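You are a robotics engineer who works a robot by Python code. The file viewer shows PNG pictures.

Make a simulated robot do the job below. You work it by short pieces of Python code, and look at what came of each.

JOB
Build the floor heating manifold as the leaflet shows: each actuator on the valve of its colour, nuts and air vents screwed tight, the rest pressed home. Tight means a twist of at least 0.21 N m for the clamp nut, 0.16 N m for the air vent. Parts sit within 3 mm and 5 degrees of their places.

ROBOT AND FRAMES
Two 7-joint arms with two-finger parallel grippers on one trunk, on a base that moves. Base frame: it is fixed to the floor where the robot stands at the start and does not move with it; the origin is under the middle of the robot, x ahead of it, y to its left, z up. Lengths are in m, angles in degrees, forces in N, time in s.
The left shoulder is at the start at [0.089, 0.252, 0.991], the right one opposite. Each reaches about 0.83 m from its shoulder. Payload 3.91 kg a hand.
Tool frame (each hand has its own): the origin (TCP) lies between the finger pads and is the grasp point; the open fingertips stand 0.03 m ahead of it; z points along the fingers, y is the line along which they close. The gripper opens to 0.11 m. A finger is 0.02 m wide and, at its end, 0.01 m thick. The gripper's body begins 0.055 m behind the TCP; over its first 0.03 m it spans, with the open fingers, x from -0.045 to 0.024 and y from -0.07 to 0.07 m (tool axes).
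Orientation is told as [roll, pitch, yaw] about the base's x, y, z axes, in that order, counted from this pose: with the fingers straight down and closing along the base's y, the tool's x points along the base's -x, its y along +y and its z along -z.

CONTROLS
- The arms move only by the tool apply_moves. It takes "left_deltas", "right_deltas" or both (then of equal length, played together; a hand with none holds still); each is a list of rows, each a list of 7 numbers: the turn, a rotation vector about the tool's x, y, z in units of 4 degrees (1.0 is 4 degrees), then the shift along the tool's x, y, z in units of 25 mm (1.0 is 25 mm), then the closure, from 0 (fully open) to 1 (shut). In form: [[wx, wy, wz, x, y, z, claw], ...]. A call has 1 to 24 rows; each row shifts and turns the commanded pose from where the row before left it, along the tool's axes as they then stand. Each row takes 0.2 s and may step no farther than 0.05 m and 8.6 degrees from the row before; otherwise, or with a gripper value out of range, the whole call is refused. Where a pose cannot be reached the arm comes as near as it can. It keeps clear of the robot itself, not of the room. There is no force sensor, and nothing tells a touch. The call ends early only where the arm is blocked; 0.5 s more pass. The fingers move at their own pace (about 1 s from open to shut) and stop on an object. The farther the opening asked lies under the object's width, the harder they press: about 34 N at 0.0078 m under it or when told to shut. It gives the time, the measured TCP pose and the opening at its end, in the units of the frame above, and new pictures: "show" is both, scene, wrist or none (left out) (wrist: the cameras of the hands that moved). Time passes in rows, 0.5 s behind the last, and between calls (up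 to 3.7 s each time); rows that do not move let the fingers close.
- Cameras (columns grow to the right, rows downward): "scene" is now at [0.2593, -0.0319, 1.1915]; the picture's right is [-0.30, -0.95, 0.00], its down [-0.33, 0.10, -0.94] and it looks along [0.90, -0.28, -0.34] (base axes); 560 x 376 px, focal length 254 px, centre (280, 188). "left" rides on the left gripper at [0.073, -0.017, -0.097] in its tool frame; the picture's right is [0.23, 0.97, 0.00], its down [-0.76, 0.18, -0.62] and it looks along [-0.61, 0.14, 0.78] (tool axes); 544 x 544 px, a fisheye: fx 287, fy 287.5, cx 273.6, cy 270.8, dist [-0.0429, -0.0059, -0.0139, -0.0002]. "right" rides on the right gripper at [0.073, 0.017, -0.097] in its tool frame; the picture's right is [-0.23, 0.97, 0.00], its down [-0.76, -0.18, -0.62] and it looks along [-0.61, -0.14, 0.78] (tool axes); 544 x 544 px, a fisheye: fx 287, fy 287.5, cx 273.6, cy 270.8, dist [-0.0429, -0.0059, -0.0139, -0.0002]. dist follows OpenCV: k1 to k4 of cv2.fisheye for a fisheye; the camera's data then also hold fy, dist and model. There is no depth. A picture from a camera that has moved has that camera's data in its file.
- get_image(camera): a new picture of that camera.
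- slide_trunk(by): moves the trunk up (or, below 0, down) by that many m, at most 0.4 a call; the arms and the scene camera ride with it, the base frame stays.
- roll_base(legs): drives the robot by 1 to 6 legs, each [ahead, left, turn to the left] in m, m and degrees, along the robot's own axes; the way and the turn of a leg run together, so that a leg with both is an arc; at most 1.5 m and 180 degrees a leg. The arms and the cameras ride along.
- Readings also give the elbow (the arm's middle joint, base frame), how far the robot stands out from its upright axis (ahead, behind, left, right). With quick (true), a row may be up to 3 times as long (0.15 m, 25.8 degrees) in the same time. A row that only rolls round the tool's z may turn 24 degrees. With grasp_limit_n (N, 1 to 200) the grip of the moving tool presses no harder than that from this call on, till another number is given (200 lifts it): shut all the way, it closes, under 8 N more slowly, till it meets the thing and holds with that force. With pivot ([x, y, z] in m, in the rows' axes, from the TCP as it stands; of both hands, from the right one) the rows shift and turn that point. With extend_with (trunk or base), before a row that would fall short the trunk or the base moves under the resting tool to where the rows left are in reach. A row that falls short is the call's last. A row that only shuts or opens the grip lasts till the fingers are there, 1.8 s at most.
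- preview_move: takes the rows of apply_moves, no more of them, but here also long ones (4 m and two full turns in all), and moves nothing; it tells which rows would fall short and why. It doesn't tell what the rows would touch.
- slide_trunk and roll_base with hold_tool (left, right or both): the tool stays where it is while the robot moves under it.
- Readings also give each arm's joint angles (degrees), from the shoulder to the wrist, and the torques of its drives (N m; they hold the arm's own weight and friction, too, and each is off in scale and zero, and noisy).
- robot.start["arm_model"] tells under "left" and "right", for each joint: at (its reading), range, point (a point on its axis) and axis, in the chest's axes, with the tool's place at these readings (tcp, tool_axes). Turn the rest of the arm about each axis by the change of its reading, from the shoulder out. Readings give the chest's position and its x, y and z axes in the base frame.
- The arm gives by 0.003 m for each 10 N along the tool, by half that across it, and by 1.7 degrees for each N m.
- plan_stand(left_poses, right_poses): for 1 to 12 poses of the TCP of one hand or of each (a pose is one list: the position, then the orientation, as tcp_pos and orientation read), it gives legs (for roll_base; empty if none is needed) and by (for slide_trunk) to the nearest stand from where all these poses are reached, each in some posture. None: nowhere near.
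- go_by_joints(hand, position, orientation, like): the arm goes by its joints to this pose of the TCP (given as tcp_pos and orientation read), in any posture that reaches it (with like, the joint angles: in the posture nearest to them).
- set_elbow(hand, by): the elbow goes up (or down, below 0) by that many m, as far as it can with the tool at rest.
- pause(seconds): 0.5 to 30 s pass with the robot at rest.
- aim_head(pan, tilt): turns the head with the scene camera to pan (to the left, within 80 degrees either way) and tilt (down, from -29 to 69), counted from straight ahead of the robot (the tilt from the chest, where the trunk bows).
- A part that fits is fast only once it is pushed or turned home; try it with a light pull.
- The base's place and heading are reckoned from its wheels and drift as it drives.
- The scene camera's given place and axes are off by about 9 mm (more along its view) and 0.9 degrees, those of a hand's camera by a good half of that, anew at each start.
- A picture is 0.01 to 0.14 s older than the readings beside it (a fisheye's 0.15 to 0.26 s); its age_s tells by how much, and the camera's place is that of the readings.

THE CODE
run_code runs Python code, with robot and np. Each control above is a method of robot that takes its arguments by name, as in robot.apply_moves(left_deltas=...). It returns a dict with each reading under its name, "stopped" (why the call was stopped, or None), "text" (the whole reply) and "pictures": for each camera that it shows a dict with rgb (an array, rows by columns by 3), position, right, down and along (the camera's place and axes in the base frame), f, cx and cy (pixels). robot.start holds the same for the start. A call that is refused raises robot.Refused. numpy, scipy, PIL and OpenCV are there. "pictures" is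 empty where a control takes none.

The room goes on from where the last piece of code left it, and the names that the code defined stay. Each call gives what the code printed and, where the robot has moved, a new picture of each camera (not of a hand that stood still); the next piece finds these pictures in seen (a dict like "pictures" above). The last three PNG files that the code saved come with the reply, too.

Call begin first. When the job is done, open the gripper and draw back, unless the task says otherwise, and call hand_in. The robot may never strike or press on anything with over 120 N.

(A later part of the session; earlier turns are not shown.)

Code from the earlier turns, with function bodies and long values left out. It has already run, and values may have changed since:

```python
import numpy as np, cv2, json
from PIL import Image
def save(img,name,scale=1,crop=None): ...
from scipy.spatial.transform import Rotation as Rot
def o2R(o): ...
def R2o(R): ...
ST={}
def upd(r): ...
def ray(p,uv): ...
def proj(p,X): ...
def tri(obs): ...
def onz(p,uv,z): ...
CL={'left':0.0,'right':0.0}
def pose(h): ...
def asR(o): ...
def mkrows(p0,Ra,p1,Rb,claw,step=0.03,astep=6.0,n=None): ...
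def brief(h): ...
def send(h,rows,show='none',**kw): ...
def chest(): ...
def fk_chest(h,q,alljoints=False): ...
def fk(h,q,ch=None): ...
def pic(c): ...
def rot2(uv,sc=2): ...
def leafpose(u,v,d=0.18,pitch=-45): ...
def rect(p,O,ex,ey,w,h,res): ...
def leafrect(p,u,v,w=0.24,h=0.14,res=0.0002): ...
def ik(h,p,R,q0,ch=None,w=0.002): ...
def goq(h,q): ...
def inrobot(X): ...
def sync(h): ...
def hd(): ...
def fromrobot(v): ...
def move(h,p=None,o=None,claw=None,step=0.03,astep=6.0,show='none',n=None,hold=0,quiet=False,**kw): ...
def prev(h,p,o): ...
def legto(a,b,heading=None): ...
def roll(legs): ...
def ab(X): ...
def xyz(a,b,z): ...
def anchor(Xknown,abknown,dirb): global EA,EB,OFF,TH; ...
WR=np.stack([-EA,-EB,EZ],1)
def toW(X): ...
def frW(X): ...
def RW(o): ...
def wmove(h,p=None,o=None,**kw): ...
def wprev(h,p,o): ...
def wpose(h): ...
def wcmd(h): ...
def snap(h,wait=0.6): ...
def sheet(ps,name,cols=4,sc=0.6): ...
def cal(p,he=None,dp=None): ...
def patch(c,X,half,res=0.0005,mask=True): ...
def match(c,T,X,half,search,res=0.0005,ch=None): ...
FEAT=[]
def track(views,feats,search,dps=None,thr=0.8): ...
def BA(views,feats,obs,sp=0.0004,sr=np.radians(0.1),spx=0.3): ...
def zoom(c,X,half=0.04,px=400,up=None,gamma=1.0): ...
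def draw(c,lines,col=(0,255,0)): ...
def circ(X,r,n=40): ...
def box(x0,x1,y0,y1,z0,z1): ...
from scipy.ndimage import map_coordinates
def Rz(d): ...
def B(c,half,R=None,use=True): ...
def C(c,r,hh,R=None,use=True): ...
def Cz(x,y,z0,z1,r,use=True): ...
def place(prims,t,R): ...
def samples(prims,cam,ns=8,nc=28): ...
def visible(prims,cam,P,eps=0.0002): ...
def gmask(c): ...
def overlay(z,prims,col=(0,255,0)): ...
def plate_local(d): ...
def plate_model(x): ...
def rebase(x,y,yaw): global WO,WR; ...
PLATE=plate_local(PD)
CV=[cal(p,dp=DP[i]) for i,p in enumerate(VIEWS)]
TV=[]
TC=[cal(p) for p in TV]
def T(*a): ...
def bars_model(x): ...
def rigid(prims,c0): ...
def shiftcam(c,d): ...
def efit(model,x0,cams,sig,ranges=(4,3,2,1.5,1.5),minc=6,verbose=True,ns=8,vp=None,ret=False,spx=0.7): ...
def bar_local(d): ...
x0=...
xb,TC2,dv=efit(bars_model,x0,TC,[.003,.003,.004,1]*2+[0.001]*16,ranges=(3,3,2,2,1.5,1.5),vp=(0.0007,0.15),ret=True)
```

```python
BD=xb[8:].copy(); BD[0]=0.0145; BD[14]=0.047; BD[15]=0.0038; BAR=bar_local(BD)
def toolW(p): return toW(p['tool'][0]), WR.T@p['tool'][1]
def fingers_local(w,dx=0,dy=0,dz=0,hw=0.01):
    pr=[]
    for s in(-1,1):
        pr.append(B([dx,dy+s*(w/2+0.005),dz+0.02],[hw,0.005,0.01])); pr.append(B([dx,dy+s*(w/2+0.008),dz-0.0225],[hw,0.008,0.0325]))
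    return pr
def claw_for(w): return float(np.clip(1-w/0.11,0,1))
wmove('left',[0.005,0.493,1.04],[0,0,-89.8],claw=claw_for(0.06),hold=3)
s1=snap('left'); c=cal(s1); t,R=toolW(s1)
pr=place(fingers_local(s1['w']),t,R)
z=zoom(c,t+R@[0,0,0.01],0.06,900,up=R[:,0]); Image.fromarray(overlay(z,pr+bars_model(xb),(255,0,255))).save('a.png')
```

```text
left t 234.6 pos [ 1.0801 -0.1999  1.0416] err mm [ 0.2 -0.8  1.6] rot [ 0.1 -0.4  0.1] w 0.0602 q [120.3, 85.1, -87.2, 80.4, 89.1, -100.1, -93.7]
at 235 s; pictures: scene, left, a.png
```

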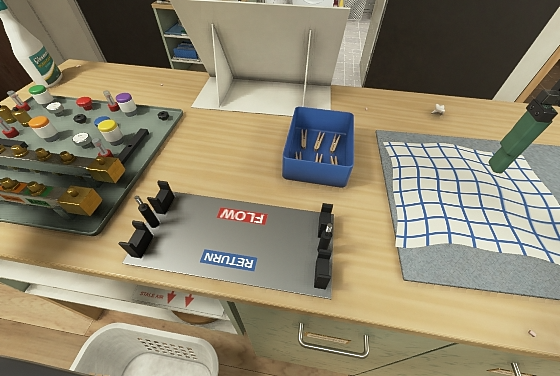

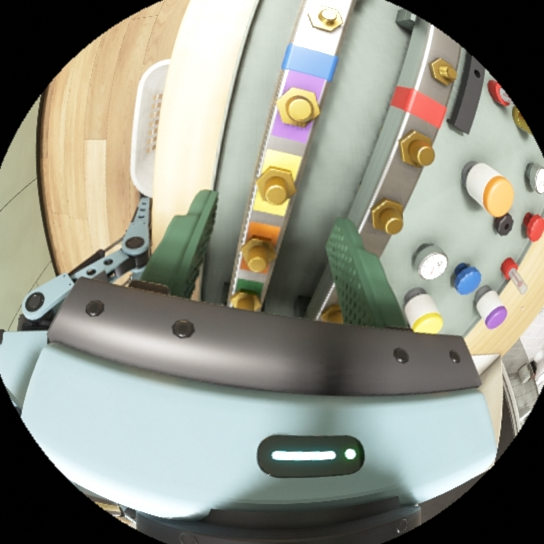

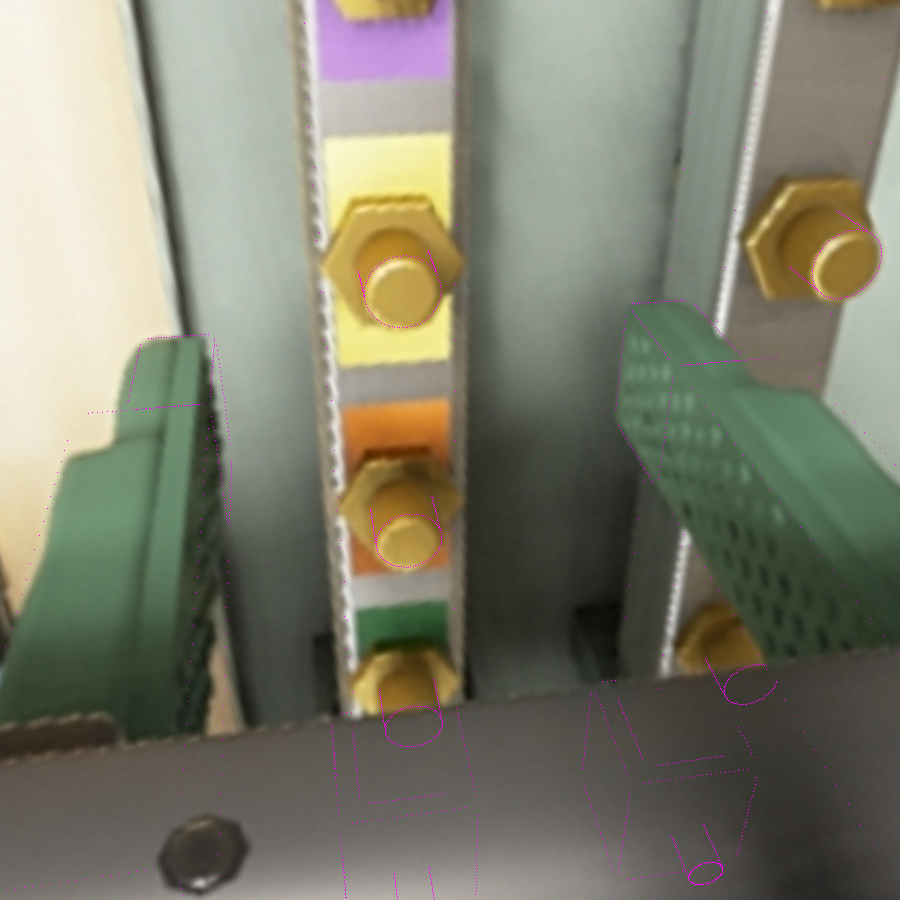

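```python
def fingers_local(w,m=0.0):
    pr=[]
    for s in(-1,1):
        pr.append(B([0,s*(w/2+0.0058),0.016],[0.0102+m,0.0058+m,0.014+m],use=False)); pr.append(B([0,s*(w/2+0.0095),-0.027],[0.0102+m,0.0095+m,0.029+m],use=False))
    return pr
BODYP={'left':[(0,330),(38,305),(62,262),(85,262),(150,285),(260,303),(385,320),(458,328),(544,340),(544,544),(0,544)],'right':[(0,420),(85,345),(165,346),(290,333),(400,313),(452,292),(475,298),(544,360),(544,544),(0,544)]}
def camW(p,extra=()):
    c=cal(p); h=p['hand']; m=np.zeros((544,544),np.uint8); cv2.circle(m,(274,271),272,255,-1); cv2.fillPoly(m,[np.array(BODYP[h],np.int32)],0)
    t,R=toolW(p)
    for q in place(fingers_local(p['w'],0.0012),t,R)+list(extra):
        P,_,_=samples([dict(q,use=True)],c['position'],12)
        if q['k']=='b': P=np.vstack([P,q['c']+(np.array([[a,b,d] for a in(-1,1) for b in(-1,1) for d in(-1,1)])*q['h'])@q['R'].T])
        cv2.fillConvexPoly(m,cv2.convexHull(np.round(proj(c,P)).astype(np.int32)),0)
    c['mask']=m; c['toolW']=(t,R); return c
def grip(h,claw,limit=None):
    CL[h]=claw; kw={} if limit is None else dict(grasp_limit_n=limit)
    r=send(h,[[0,0,0,0,0,0,float(claw)]],**kw); print('grip',h,ST[h+'_gripper_width'],r['stopped']); return ST[h+'_gripper_width']
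def wp(h):
    p,o=wpose(h); pc,oc=wcmd(h); print(h,'W',p,o.round(1),'err',((p-pc)*1000).round(1),'w',ST[h+'_gripper_width'],'tq',ST[h+'_joint torques'])
wmove('left',[0.0048,0.493,0.948],[0,0,-89.8],step=0.015,hold=1); wp('left')
grip('left',1.0); wp('left')
s2=snap('left')
```

```text
left t 237.0 pos [ 1.0799 -0.1999  0.9488] err mm [-0.2 -0.8  0.8] rot [ 0.2 -0.4  0.1] w 0.0602 q [109.5, 85.8, -91.6, 81.3, 90.7, -85.1, -93.5]
left W [0.0049 0.4938 0.9488] [ -0.4  -0.2 -89.7] err [0.1 0.8 0.8] w 0.0602 tq [8.72, 1.93, 9.26, 0.27, -0.07, 0.01, 0.06]
grip left 0.0319 None
left W [0.0054 0.4937 0.9491] [ -0.1  -0.2 -89.7] err [0.6 0.7 1.1] w 0.0319 tq [7.65, 2.11, 8.9, -0.03, -0.1, -0.51, 0.12]
at 238 s; pictures: scene, left
```

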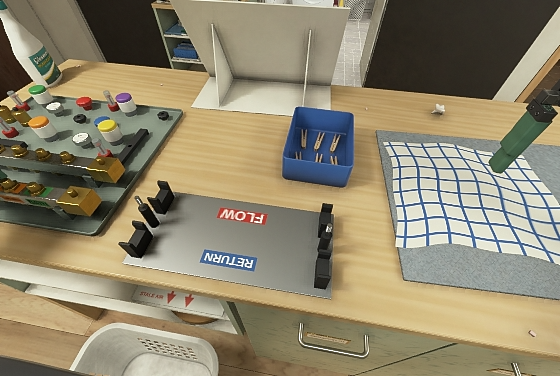

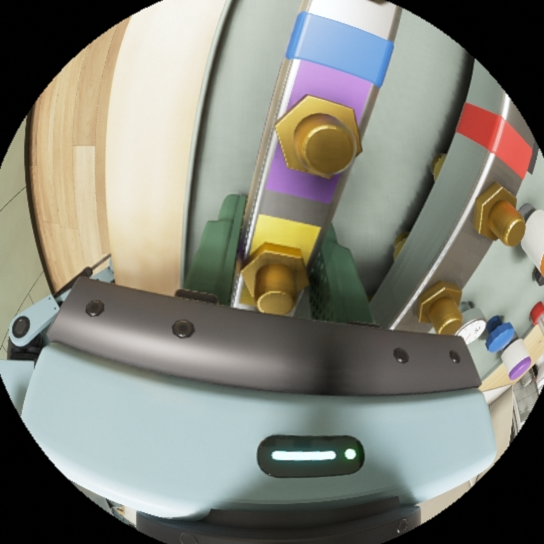

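```python
wmove('left',[0.0048,0.493,0.975],step=0.007,hold=1); wp('left')
s3=snap('left')
wmove('left',[0.0048,0.493,1.045],step=0.015,hold=1); wp('left')
s4=snap('left'); sheet([s2,s3,s4],'a.png',3,1)
```

```text
left t 240.2 pos [ 1.0793 -0.2009  0.9767] err mm [-0.8 -1.8  1.7] rot [ 0.2 -0.3  0.2] w 0.0319 q [111.4, 86.1, -88.8, 81.8, 90.2, -89.7, -93.3]
left W [0.0055 0.4948 0.9767] [ -0.3  -0.2 -89.6] err [0.7 1.8 1.7] w 0.0319 tq [12.98, 1.35, 12.89, 0.07, -0.11, -0.03, 0.09]
left t 242.4 pos [ 1.0804 -0.2002  1.0452] err mm [ 0.3 -1.1  0.2] rot [ 0.3 -0.3  0.1] w 0.0319 q [116.4, 85.0, -82.0, 80.4, 88.6, -101.5, -93.6]
left W [0.0044 0.4941 1.0452] [ -0.3  -0.3 -89.7] err [-0.4  1.1  0.2] w 0.0319 tq [12.6, -1.29, 12.66, 0.4, -0.09, -0.02, 0.06]
at 243 s; pictures: scene, left, a.png
```

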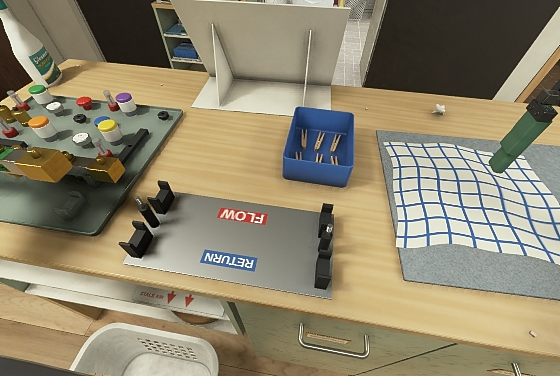

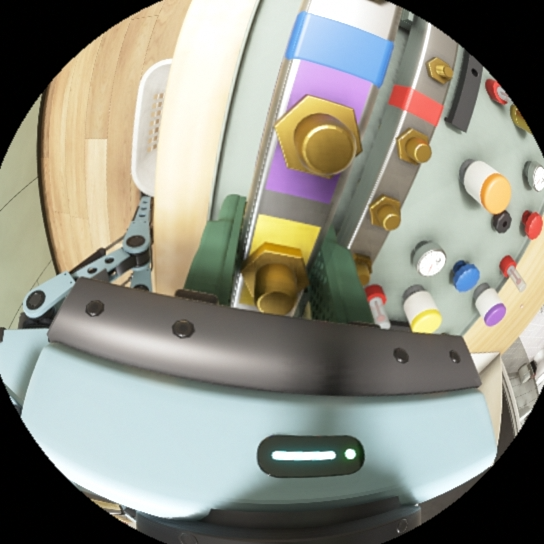

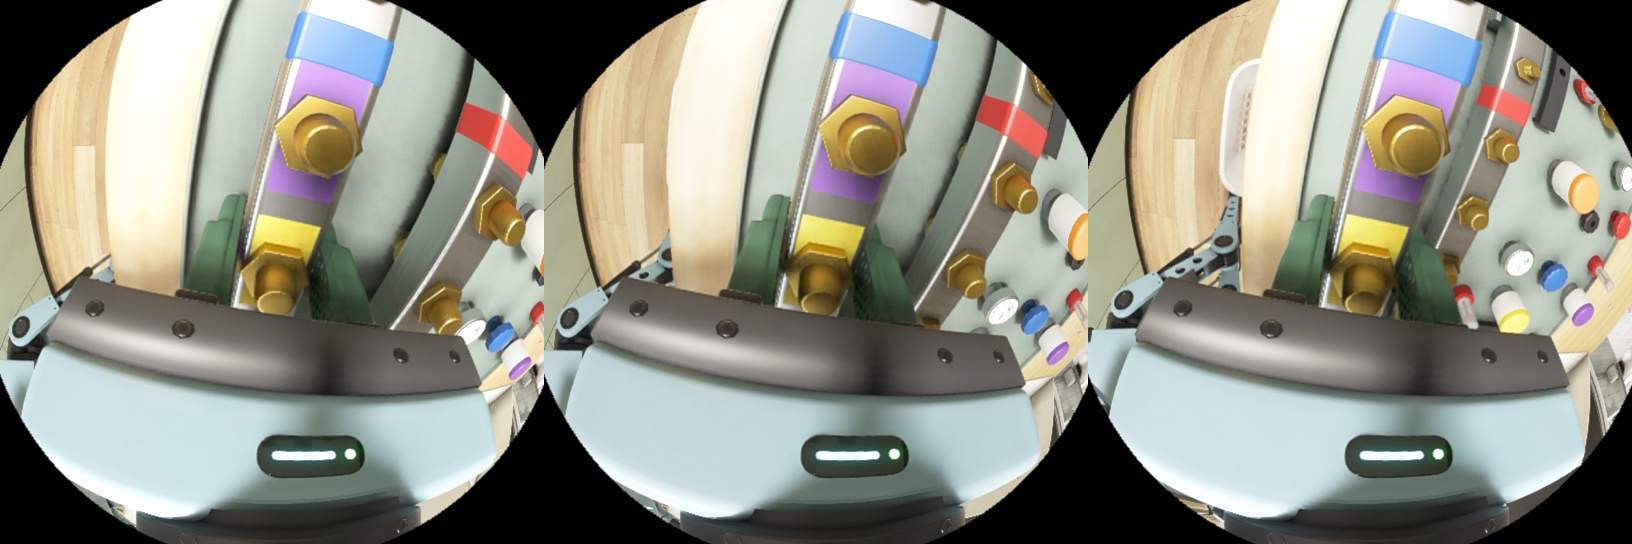

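```python
print(wprev('left',[-0.048,-0.0097,1.045],[0,0,-90]))
wmove('left',[-0.048,0.40,1.045],[0,0,-90],step=0.02)
wmove('left',[-0.0478,-0.0097,1.045],[0,0,-90],step=0.025)
wmove('left',[-0.0478,-0.0097,1.0],[0,0,-90],step=0.012,hold=1); wp('left')
RV=[]
for p,o in [([-0.08,-0.24,1.08],[0,0,0]),([-0.03,-0.29,1.06],[0,-25,80])]:
    t=wprev('right',p,o); print(t)
    if 'every' in t: wmove('right',p,o); RV.append(snap('right'))
s5=snap('left'); wp('left'); sheet(RV+[s5],'a.png',3,1)
```

```text
every row is in reach
left t 244.8 pos [ 1.1387 -0.1097  1.0454] err mm [ 0.4 -0.3  0.4] rot [ 0.1 -0.2 -0. ] w 0.0319 q [114.3, 94.2, -79.6, 108.1, 93.7, -101.1, -74.9]
left t 248.7 pos [1.1612 0.2989 1.047 ] err mm [-0.9 -0.7  2. ] rot [ 0.2 -0.2 -0. ] w 0.0319 q [119.1, 38.6, -84.3, 127.0, 100.0, -94.6, -0.2]
left t 250.1 pos [1.1624 0.3004 1.0008] err mm [0.3 0.8 0.8] rot [ 0.1 -0.2 -0. ] w 0.0319 q [116.3, 38.9, -88.6, 128.4, 94.0, -91.1, 0.3]
left W [-0.048  -0.0105  1.0008] [ -0.2  -0.1 -90. ] err [-0.2 -0.8  0.8] w 0.0319 tq [17.54, -0.09, 11.83, -0.32, -0.05, -0.06, 0.08]
every row is in reach
right t 252.3 pos [1.2099 0.5267 1.0804] err mm [ 2.1 -0.9  0.4] rot [ 0.1 -0.3 -0.2] w 0.1098 q [147.9, 31.2, -105.7, 128.3, 116.1, -75.4, 89.0]
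every row is in reach
right t 256.2 pos [1.1626 0.58   1.0599] err mm [ 1.8 -0.5 -0.1] rot [ 0.1 -0.4  0. ] w 0.1098 q [134.0, 56.2, -101.1, 130.1, 107.0, -63.0, -9.3]
left W [-0.0479 -0.0105  1.0009] [ -0.2  -0.1 -90. ] err [-0.1 -0.8  0.9] w 0.0319 tq [17.23, 0.28, 11.81, -0.54, -0.06, -0.03, 0.06]
at 257 s; pictures: scene, right, left, a.png
```

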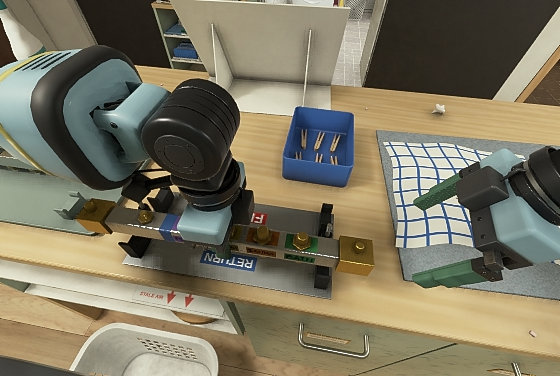

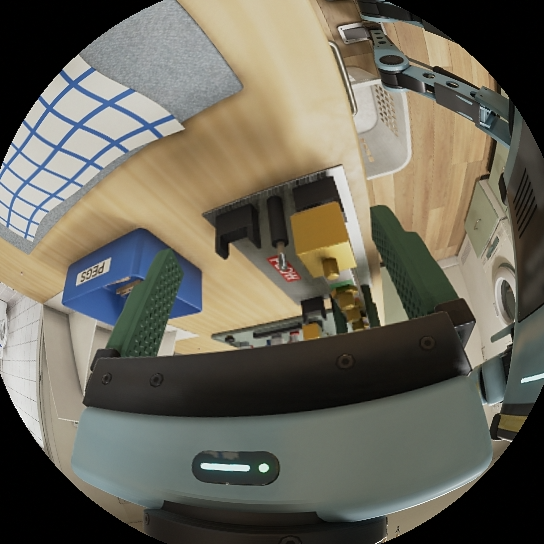

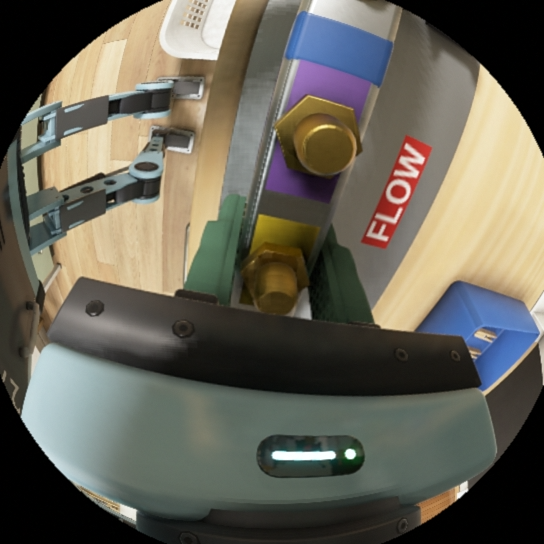

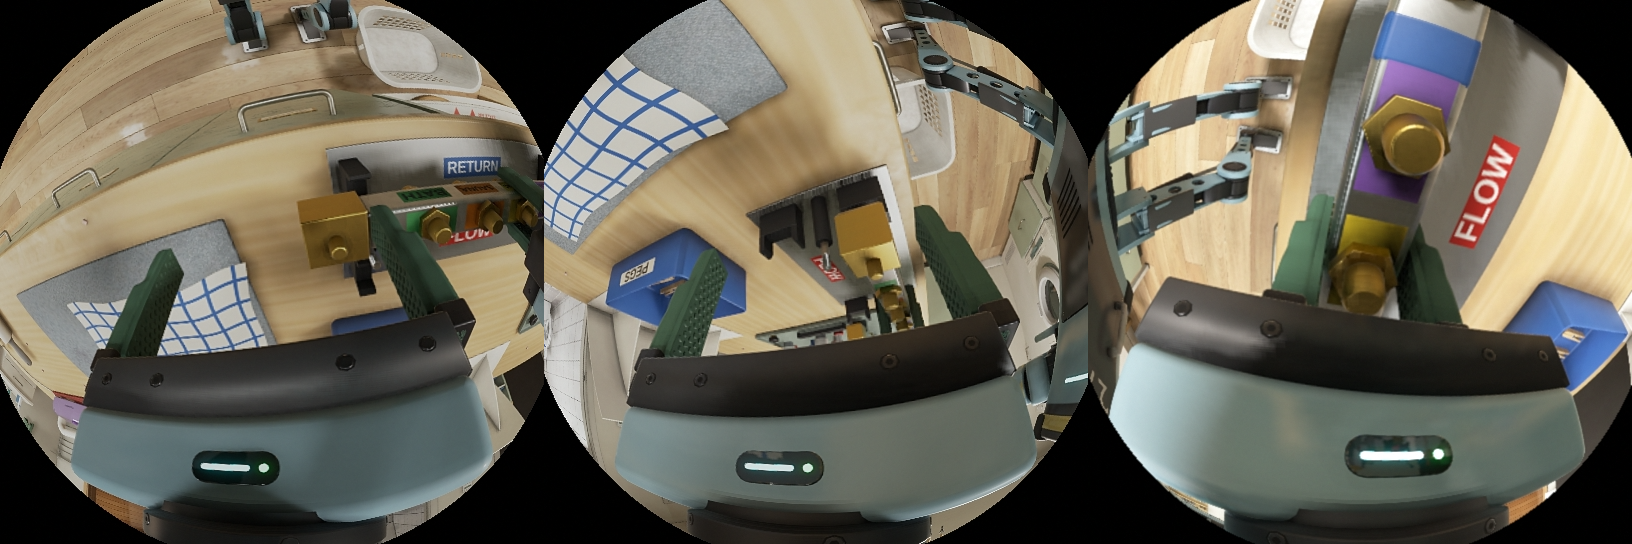

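```python
BD[0]=0.0152; BAR=bar_local(BD)
def bar_at(x): return place(BAR,x[:3],Rot.from_rotvec(np.radians(x[3:6])).as_matrix())
def label_shift(c):
    out=[]
    for f in FEAT:
        m=match(c,f['T'],f['X'],f['half'],0.004)
        if m is not None and m[1]>0.85: out.append(m[0]-f['X'])
    return np.array(out)
cs=[camW(p) for p in RV]
x0=np.array([-0.0483,-0.0008,0.9768,0,0,0])
x,cs2,dv=efit(lambda x:PLATE+bar_at(x),x0,cs,[.002]*3+[.4]*3,vp=(0.0008,0.15),ret=True,ranges=(3,2,2,1.5,1.5)); print(x,dv)
x2=efit(bar_at,x0,[camW(s5)],[.002]*3+[.4]*3,ranges=(4,3,2,2)); print('left',x2, label_shift(camW(s5))*1000)
sheet([overlay(zoom(c,[-0.04,-0.17,0.965],0.075,700,gamma=0.7),PLATE+bar_at(x)) for c in cs2],'a.png',2,1)
```

```text
efit n 1176 med px 0.33
[-0.0486 -0.      0.9782  0.3491  0.2109 -0.1439] [[-0.0005 -0.0006 -0.0001  0.0011 -0.0007 -0.0001]
 [ 0.0002  0.0005  0.     -0.0006  0.0029 -0.0008]]
efit n 58 med px 0.45
left [-0.0489 -0.0007  0.9783 -0.2122  0.0883  0.3981] [[0.1411 0.8755 0.    ]
 [0.203  0.9282 0.    ]
 [0.1111 0.9892 0.    ]]
at 257 s; pictures: a.png
```

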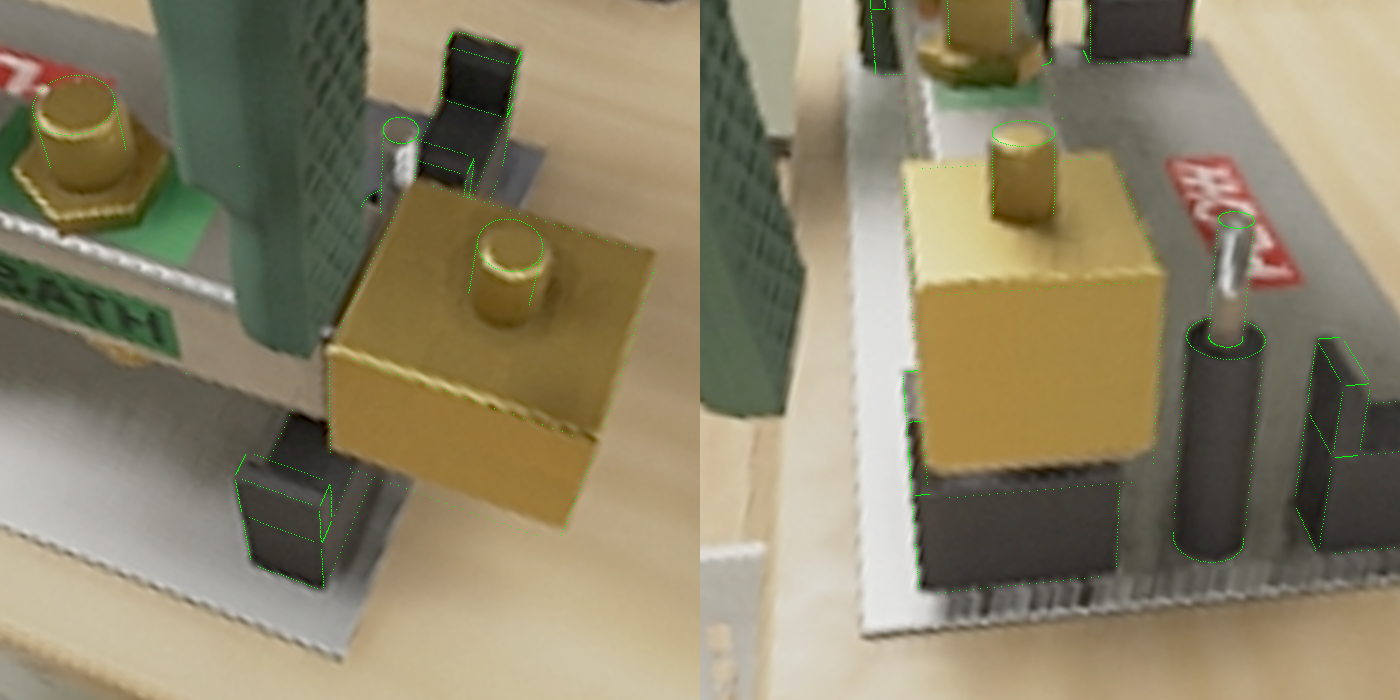

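```python
wmove('right',[-0.08,-0.26,1.08],[0,0,0]); wmove('right',[-0.08,-0.197,1.07],[0,0,0])
wmove('left',[-0.0473,-0.0091,0.983],[0,0,-90],step=0.008,hold=1); wp('left')
r1=snap('right'); c=camW(r1)
x0=np.array([-0.0482,0,0.961,0.1,0.1,0])
x,cs2,dv=efit(lambda x:PLATE+bar_at(x),x0,[c],[.001]*3+[.3]*3,vp=(0.0008,0.15),ret=True,ranges=(3,2,2,1.5,1.5)); print(x,dv)
z=zoom(cs2[0],[-0.055,-0.17,0.955],0.045,700,gamma=0.7); sheet([z['rgb'],overlay(z,PLATE+bar_at(x))],'a.png',2,1)
```

```text
right t 260.8 pos [1.2098 0.548  1.08  ] err mm [0.9 0.4 0. ] rot [ 0.2 -0.4 -0.2] w 0.1098 q [148.7, 35.0, -106.7, 130.0, 115.9, -76.3, 86.9]
right t 262.0 pos [1.206  0.4846 1.0695] err mm [ 0.8 -0.1 -0.5] rot [ 0.2 -0.4 -0.1] w 0.1098 q [146.3, 22.7, -105.3, 124.1, 115.7, -72.9, 92.6]
left t 262.9 pos [1.1612 0.2993 0.9862] err mm [-0.4  0.2  3.2] rot [ 0.1 -0.4 -0. ] w 0.0319 q [113.7, 39.0, -90.0, 128.2, 90.9, -89.9, -0.1]
left W [-0.0469 -0.0093  0.9862] [ -0.4  -0.1 -90. ] err [ 0.4 -0.2  3.2] w 0.0319 tq [17.62, 0.56, 11.94, -0.16, -0.1, -0.03, 0.09]
efit n 548 med px 0.24
[-0.0478  0.0001  0.9609  0.0677  0.0903  0.0363] [[ 0.0003 -0.0006 -0.0006  0.0005  0.0008 -0.0017]]
at 264 s; pictures: scene, right, left, a.png
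```

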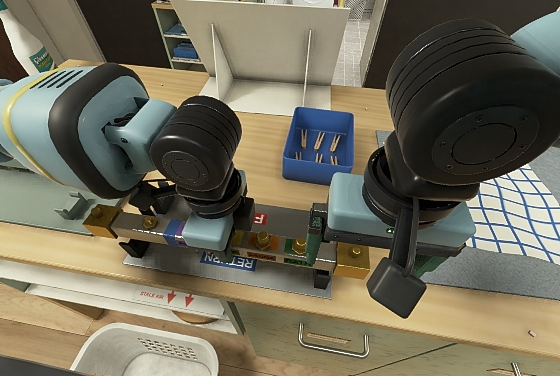

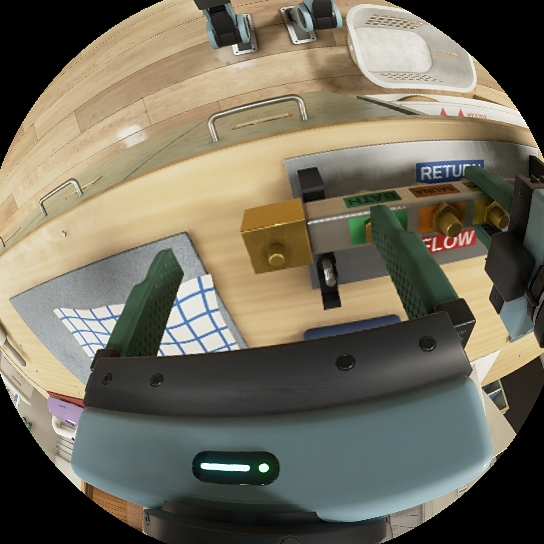

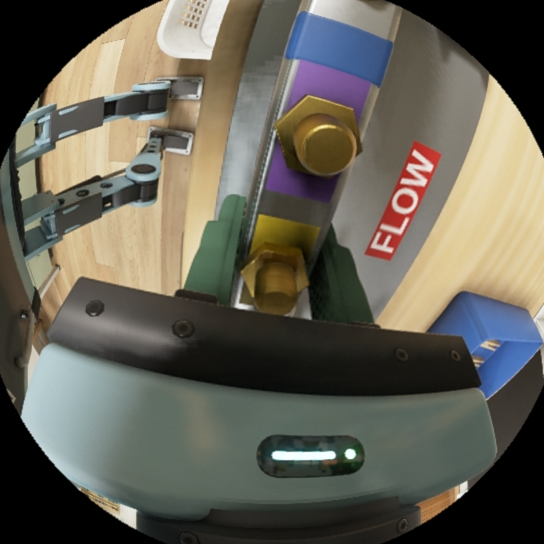

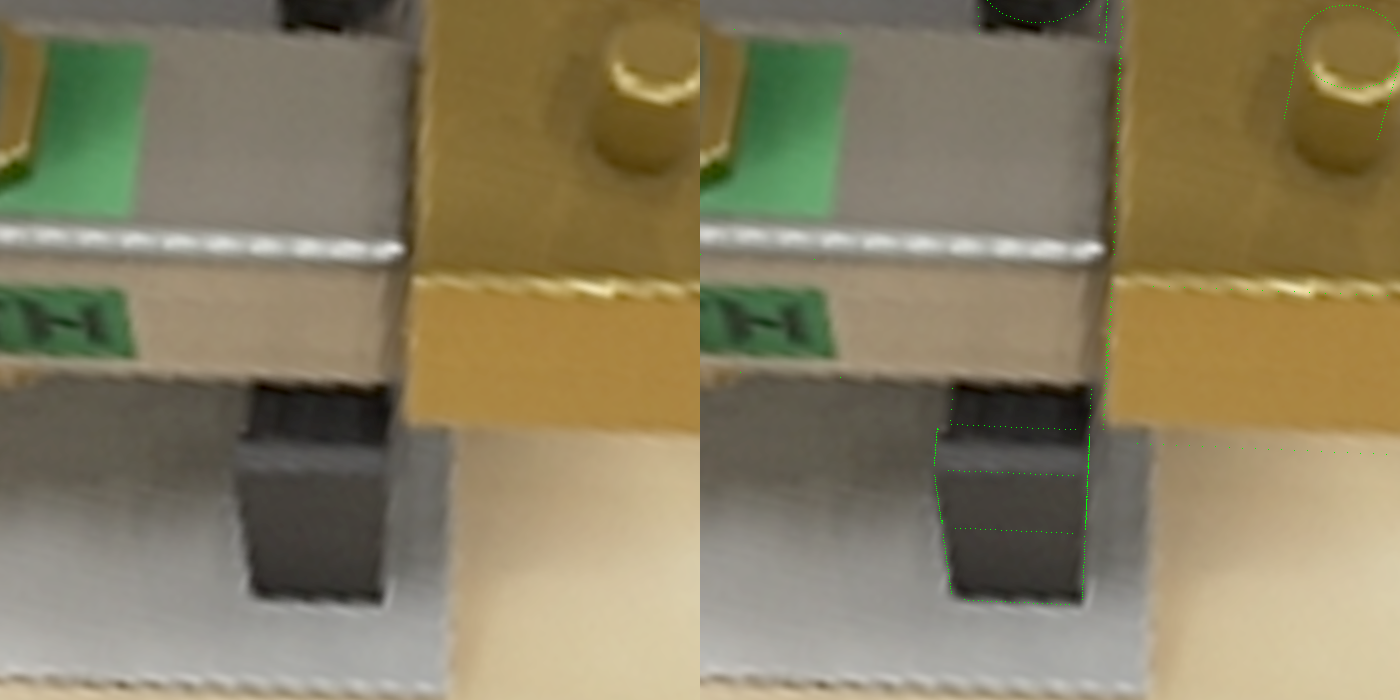

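```python
wp('left')
wmove('left',[-0.0477,-0.0091,0.968],step=0.004,hold=3,quiet=True); wp('left')
wmove('left',[-0.0477,-0.0091,0.958],step=0.003,hold=3,quiet=True); wp('left')
wmove('left',[-0.0477,-0.0091,0.953],step=0.002,hold=3,quiet=True); wp('left')
r1=snap('right'); c=camW(r1); wp('left')
x0=np.array([-0.0482,0,0.933,0.,0.,0])
x,cs2,dv=efit(lambda x:PLATE+bar_at(x),x0,[c],[.001]*3+[.3]*3,vp=(0.0008,0.15),ret=True,ranges=(3,2,2,1.5,1.5)); print(x,dv)
z=zoom(cs2[0],[-0.055,-0.17,0.945],0.06,700,gamma=0.7); sheet([z['rgb'],overlay(z,PLATE+bar_at(x))],'a.png',2,1)
```

```text
left W [-0.0468 -0.0093  0.9866] [ -0.3  -0.1 -90. ] err [ 0.5 -0.2  3.6] w 0.0319 tq [17.53, 0.13, 11.61, -0.02, -0.03, -0.03, 0.05]
left W [-0.0477 -0.01    0.9695] [ -0.3  -0.1 -90. ] err [ 0.  -0.9  1.5] w 0.0319 tq [17.6, 0.18, 11.52, 0.29, -0.01, -0.06, 0.05]
left W [-0.0475 -0.011   0.9602] [ -0.3  -0.1 -90. ] err [ 0.2 -1.9  2.2] w 0.0319 tq [16.54, 0.22, 10.98, 1.61, 0.5, -0.06, 0.05]
left W [-0.0478 -0.0107  0.9559] [ -0.2  -0.1 -90. ] err [-0.1 -1.6  2.9] w 0.0319 tq [14.98, 0.26, 9.51, 1.48, 0.54, 0.05, 0.04]
left W [-0.0478 -0.0107  0.9559] [ -0.2  -0.1 -90. ] err [-0.1 -1.6  2.9] w 0.0319 tq [14.78, 0.01, 9.42, 1.26, 0.57, 0.02, 0.06]
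efit n 558 med px 0.29
[-0.0489  0.0001  0.9331 -0.0473 -0.11    0.1156] [[ 0.0006 -0.0005 -0.0007  0.0002  0.0013 -0.0016]]
at 268 s; pictures: scene, left, a.png
```

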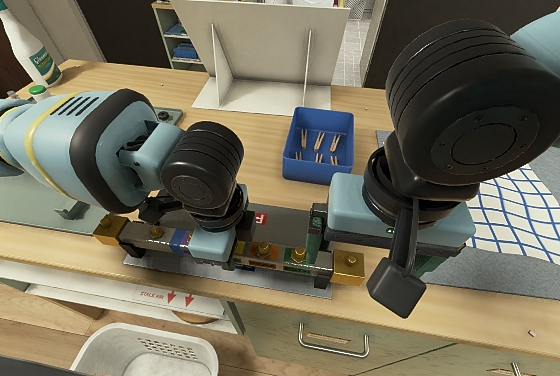

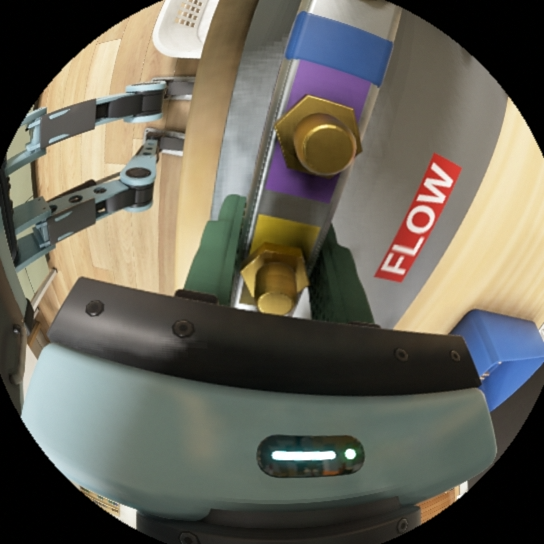

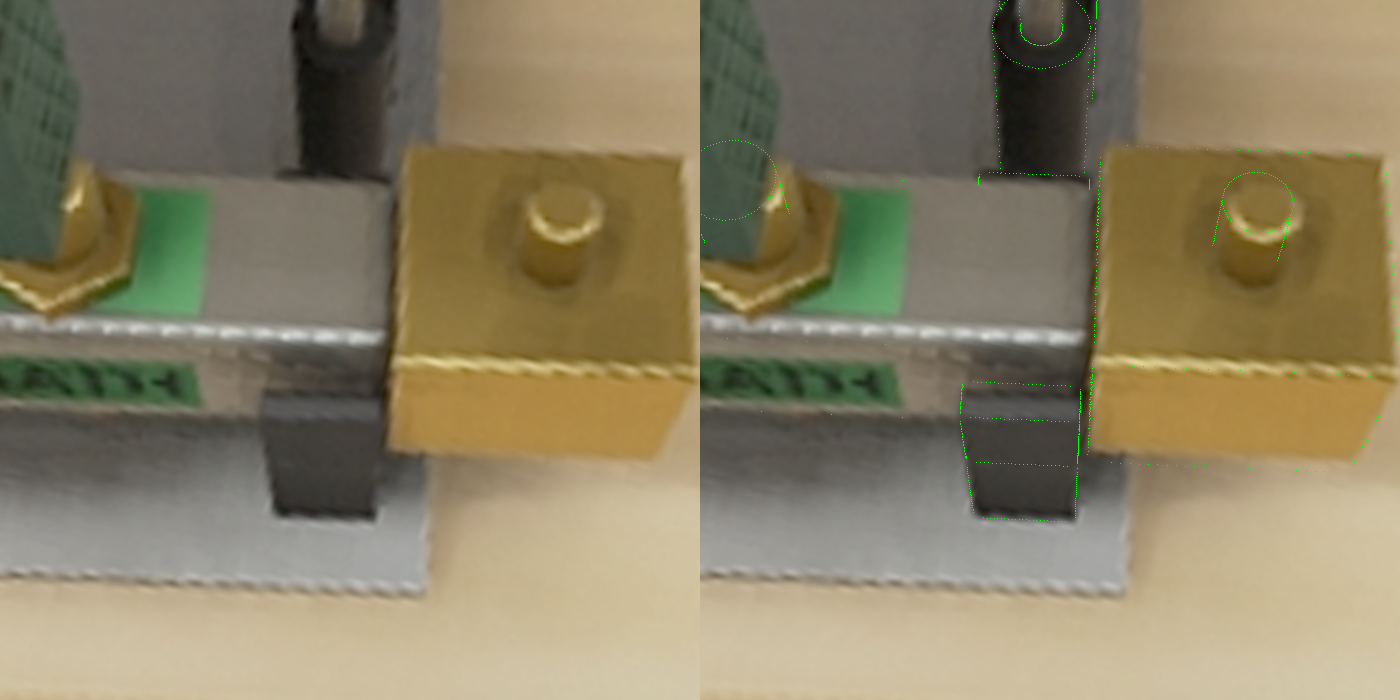

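```python
def wrench(h,tq0,tq=None):
    tq=np.array(ST[h+'_joint torques'] if tq is None else tq); P,Rt,pts,axs=fk(h,ST[h+'_joint angles'])
    Jv=np.cross(axs,P-pts); d=tq-np.array(tq0); w=1/np.array([.5,.5,.5,.4,.15,.1,.05])
    F=np.linalg.lstsq(Jv[:6]*w[:6,None],d[:6]*w[:6],rcond=None)[0]
    return F@WR   # force that the hand exerts, W frame
tq0=[17.6,0.18,11.52,0.29,-0.01,-0.06,0.05]
print(wrench('left',tq0))
for z in(0.950,0.947,0.944):
    wmove('left',[-0.0477,-0.0091,z],step=0.002,hold=2,quiet=True); wp('left'); print(wrench('left',tq0))
```

```text
[-3.1268 -0.3548 -6.4772]
left W [-0.0479 -0.0107  0.9559] [ -0.2  -0.1 -90. ] err [-0.2 -1.6  5.9] w 0.0319 tq [13.14, -0.1, 7.6, 1.26, 0.57, 0.19, 0.03]
[ -3.1491  -1.1912 -12.4131]
left W [-0.0479 -0.0107  0.9559] [ -0.2  -0.1 -90. ] err [-0.2 -1.6  8.9] w 0.0319 tq [10.11, -0.65, 5.06, 1.1, 0.37, 0.44, 0.07]
[ -2.4453  -2.6307 -22.4491]
left W [-0.0479 -0.0107  0.9559] [ -0.1  -0.1 -90. ] err [-0.2 -1.6 11.9] w 0.0319 tq [7.71, -0.88, 3.22, 0.65, 0.24, 0.64, 0.06]
[ -1.6674  -3.7276 -30.25  ]
at 271 s; pictures: scene
```

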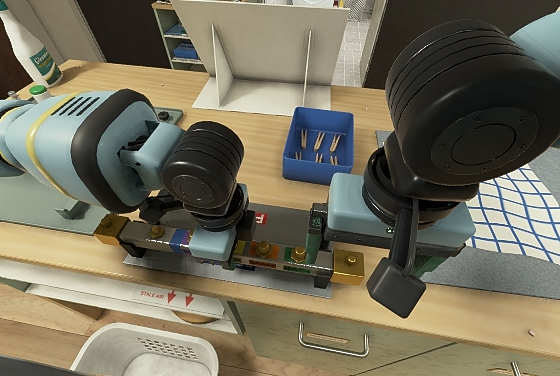

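```python
wmove('left',[-0.0477,-0.010,0.954],step=0.004,hold=1,quiet=True)
grip('left',claw_for(0.06))
wmove('left',[-0.0477,-0.010,1.05],step=0.02,quiet=True)
sB=snap('left'); 
x,cs2,dv=efit(lambda x:PLATE+bar_at(x),[-0.0482,0,0.933,0,0,0],[camW(sB),camW(snap('right',0))],[.001]*3+[.3]*3,vp=(0.0008,0.15),ret=True,ranges=(3,2,2,1.5,1.5)); print(x,dv); XBLUE=x
wmove('left',[0.0,0.25,1.06],[0,0,-90],quiet=True)
wmove('left',[0.0903,0.4935,1.03],[0,0,-89.8],hold=1)
s1=snap('left'); x=efit(bar_at,[0.0903,0.5036,0.9247,0,0,0.28],[camW(s1)],[.002,.002,.0003,.1,.1,.4]); print(x)
```

```text
grip left 0.0602 None
efit n 889 med px 0.26
[-0.0473 -0.0005  0.9314  0.0416 -0.4261 -0.0583] [[ 0.0004  0.0004  0.      0.0004  0.0007 -0.0004]
 [ 0.0001 -0.0002  0.0004  0.0001  0.0015 -0.    ]]
left t 280.4 pos [ 0.9957 -0.1951  1.0307] err mm [ 1.  -0.5  0.7] rot [ 0.1 -0.7 -0.2] w 0.0602 q [119.8, 68.7, -88.7, 58.0, 88.3, -97.7, -100.0]
efit n 148 med px 0.65
[ 0.0901  0.504   0.9252  0.0324 -0.0228  0.3597]
at 281 s; pictures: scene, left
```

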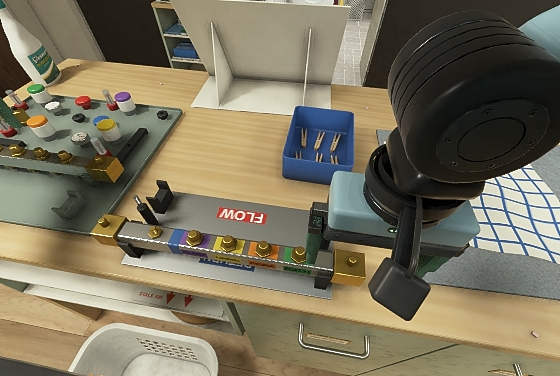

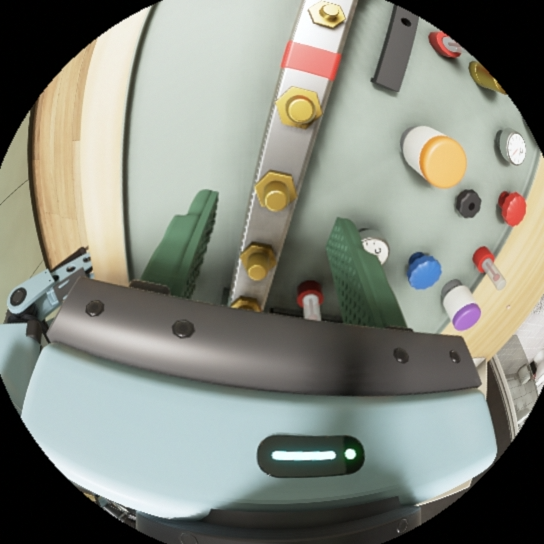

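```python
wmove('left',[0.0906,0.4933,0.948],[0,0,-89.7],step=0.015,hold=1,quiet=True); wp('left')
grip('left',1.0); wp('left'); G=wpose('left'); s2=snap('left')
wmove('left',[0.0906,0.4933,0.975],step=0.007,hold=1,quiet=True); wp('left')
wmove('left',[0.0906,0.4933,1.05],step=0.015,quiet=True); wp('left')
s3=snap('left'); sheet([s2,s3],'a.png',2,1)
```

```text
left W [0.0893 0.4923 0.9481] [ -0.7  -0.1 -90. ] err [-1.3 -1.   0.1] w 0.0602 tq [12.45, 1.45, 8.06, -0.22, -0.06, 0.09, -0.02]
grip left 0.0319 None
left W [0.0897 0.4926 0.948 ] [ -0.4  -0.2 -89.7] err [-0.9 -0.7  0. ] w 0.0319 tq [12.31, 2.43, 7.65, 0.57, 0.02, -0.41, 0.17]
left W [0.0888 0.4931 0.9755] [ -0.6  -0.3 -89.4] err [-1.8 -0.2  0.5] w 0.0319 tq [17.9, 0.48, 11.48, 0.12, -0.13, -0.07, 0.05]
left W [0.0903 0.4921 1.0505] [ -0.7  -0.2 -89.5] err [-0.3 -1.2  0.5] w 0.0319 tq [18.48, -0.75, 10.89, 1.48, -0.16, -0.03, 0.11]
at 288 s; pictures: scene, left, a.png
```

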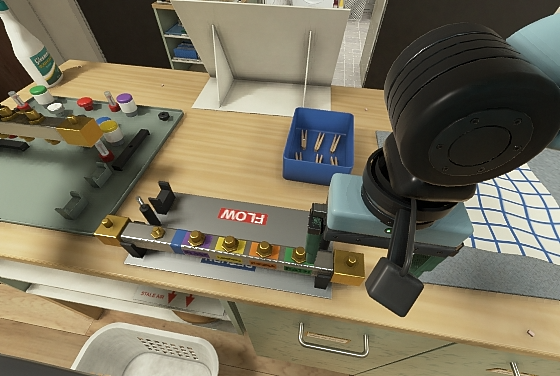

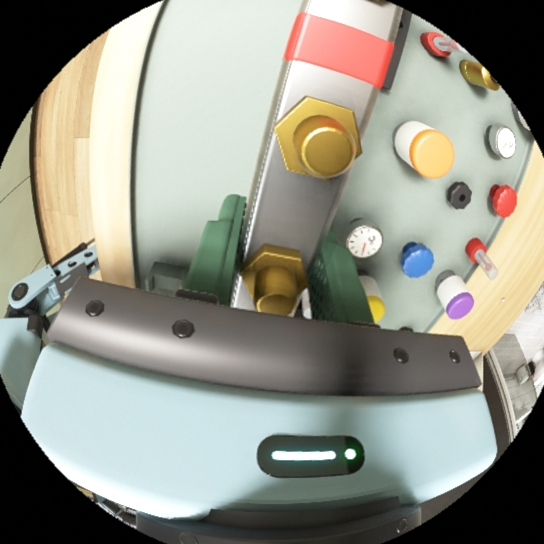

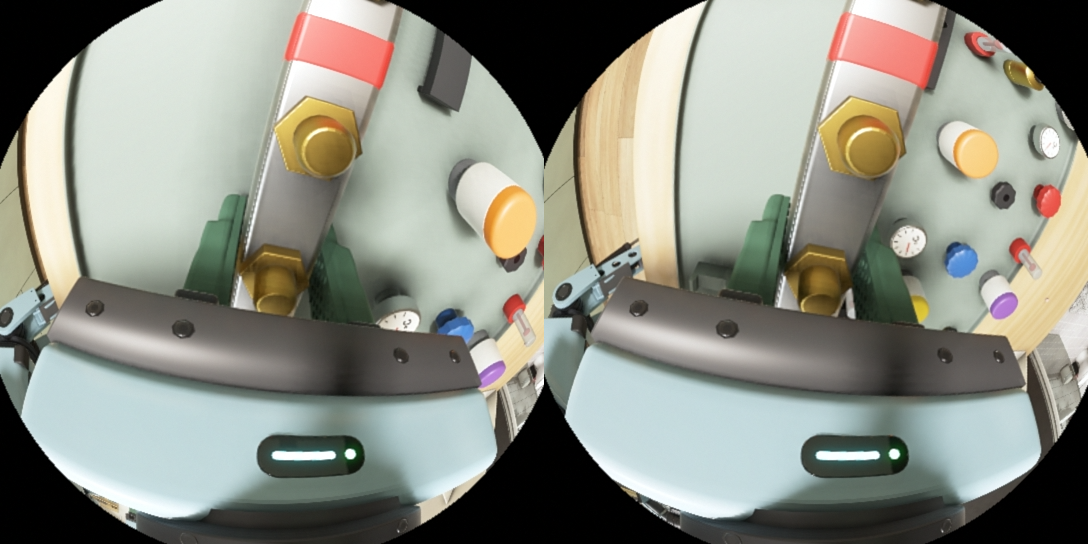

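```python
wmove('left',[0.048,0.35,1.05],[0,0,-90],step=0.02,quiet=True)
wmove('left',[0.048,-0.009,1.045],[0,0,-90],step=0.025,quiet=True)
wmove('left',[0.0487,-0.009,0.985],[0,0,-90],step=0.012,hold=2,quiet=True); wp('left')
wmove('right',[0.03,-0.197,1.07],[0,0,0],quiet=True)
r1=snap('right'); c=camW(r1); s5=snap('left',0); wp('left')
x0=np.array([0.0482,0,0.963,0.1,0.1,0]); FIX=PLATE+bar_at([-0.048,0,0.9325,0,0,0])
x,cs2,dv=efit(lambda x:FIX+bar_at(x),x0,[c],[.001]*3+[.3]*3,vp=(0.0008,0.15),ret=True,ranges=(3,2,2,1.5,1.5)); print(x,dv)
x2,_,dv=efit(lambda x:FIX+bar_at(x),x0,[camW(s5)],[.001]*3+[.3]*3,vp=(0.0008,0.15),ret=True,ranges=(4,3,2,2)); print('left',x2,dv)
z=zoom(cs2[0],[0.04,-0.17,0.955],0.055,700,gamma=0.7); sheet([z['rgb'],overlay(z,FIX+bar_at(x))],'a.png',2,1)
```

```text
STOPPED stopped in row 7 (left hand): the arm was blocked; the commanded pose is now the measured one
t: 296.1
left_tcp_pos: [1.0637, 0.3051, 1.0266]
left_orientation: [0.9, -0.5, 86.8]
left_gripper_width: 0.0
left_joint angles: [116.1, 35.1, -85.7, 108.0, 93.4, -94.4, -16.0]
left_joint torques: [13.95, 0.18, 7.56, -0.57, 0.03, -0.06, 0.01]
left_elbow: [1.163, 0.0119, 1.188]
right_tcp_pos: [1.2062, 0.4845, 1.0702]
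right_orientation: [-0.2, 0.4, 176.5]
right_gripper_width: 0.1098
right_joint angles: [146.4, 22.8, -105.3, 124.2, 115.6, -72.9, 92.6]
right_joint torques: [13.17, -0.51, 5.71, -2.83, -0.3, 0.16, 0.0]
right_elbow: [1.2371, 0.7835, 1.3396]
left joints allow a turn about the tool's z of: [150.0, -190.0]
trunk travel left (down, up): [-0.433, 0.082]
robot x, y, heading: [1.5347, 0.4023, 176.0]
stands out: [0.519, 0.28, 0.482, 0.42]
chest position: [1.4991, 0.4064, 1.1789]
chest axes: [[-0.9166, 0.0659, -0.3942], [-0.0717, -0.9974, 0.0], [-0.3932, 0.0283, 0.919]]
head pan, tilt: [10.0, 50.0]
stopped in row 7 (left hand): the arm was blocked; the commanded pose is now the measured one
Traceback (most recent call last):
  File "code60", line 4, in <module>
    wmove('left',[0.0487,-0.009,0.985],[0,0,-90],step=0.012,hold=2,quiet=True); wp('left')
    ~~~~~^^^^^^^^^^^^^^^^^^^^^^^^^^^^^^^^^^^^^^^^^^^^^^^^^^^^^^^^^^^^^^^^^^^^^
  File "code36", line 6, in wmove
    def wmove(h,p=None,o=None,**kw): return move(h,None if p is None else frW(p),None if o is None else RW(o),**kw)
                                            ~~~~^^^^^^^^^^^^^^^^^^^^^^^^^^^^^^^^^^^^^^^^^^^^^^^^^^^^^^^^^^^^^^^^^^^
  File "code26", line 15, in move
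    print(r['text']); upd(robot.pause(seconds=0.5)); sync(h); raise RuntimeError('stopped '+str(r['stopped']))
                                                              ^^^^^^^^^^^^^^^^^^^^^^^^^^^^^^^^^^^^^^^^^^^^^^^^
RuntimeError: stopped stopped in row 7 (left hand): the arm was blocked; the commanded pose is now the measured one
at 297 s; pictures: scene, left
```

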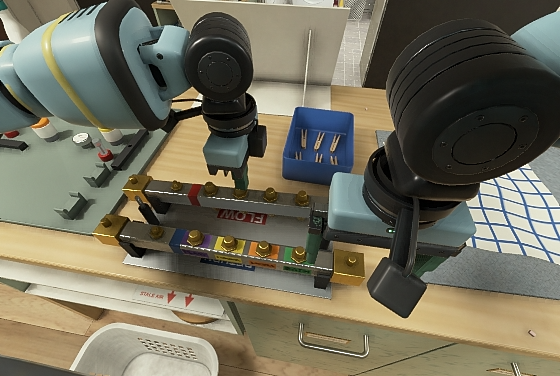

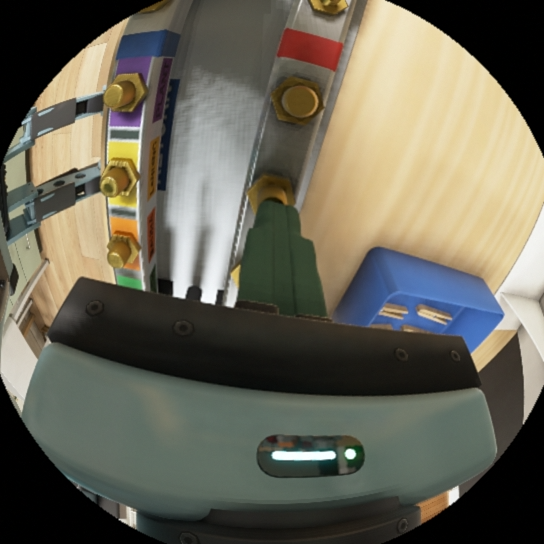

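```python
wp('left')
wmove('left',[0.05,-0.009,1.07],[0,0,-90],step=0.015,quiet=True); grip('left',0.0)
s5=snap('left')
wmove('right',[0.03,-0.197,1.08],[0,0,0],quiet=True); r1=snap('right')
wmove('left',[0.05,0.15,1.07],[0,0,0],quiet=True); s6=snap('left')
sheet([s5,r1,s6],'a.png',3,1)
```

```text
left W [ 0.0509 -0.0094  1.0267] [  0.8  -0.5 -89.8] err [0. 0. 0.] w 0.0 tq [16.07, 0.1, 9.32, -0.35, -0.02, -0.03, 0.03]
grip left 0.1098 None
at 307 s; pictures: scene, right, left, a.png
```

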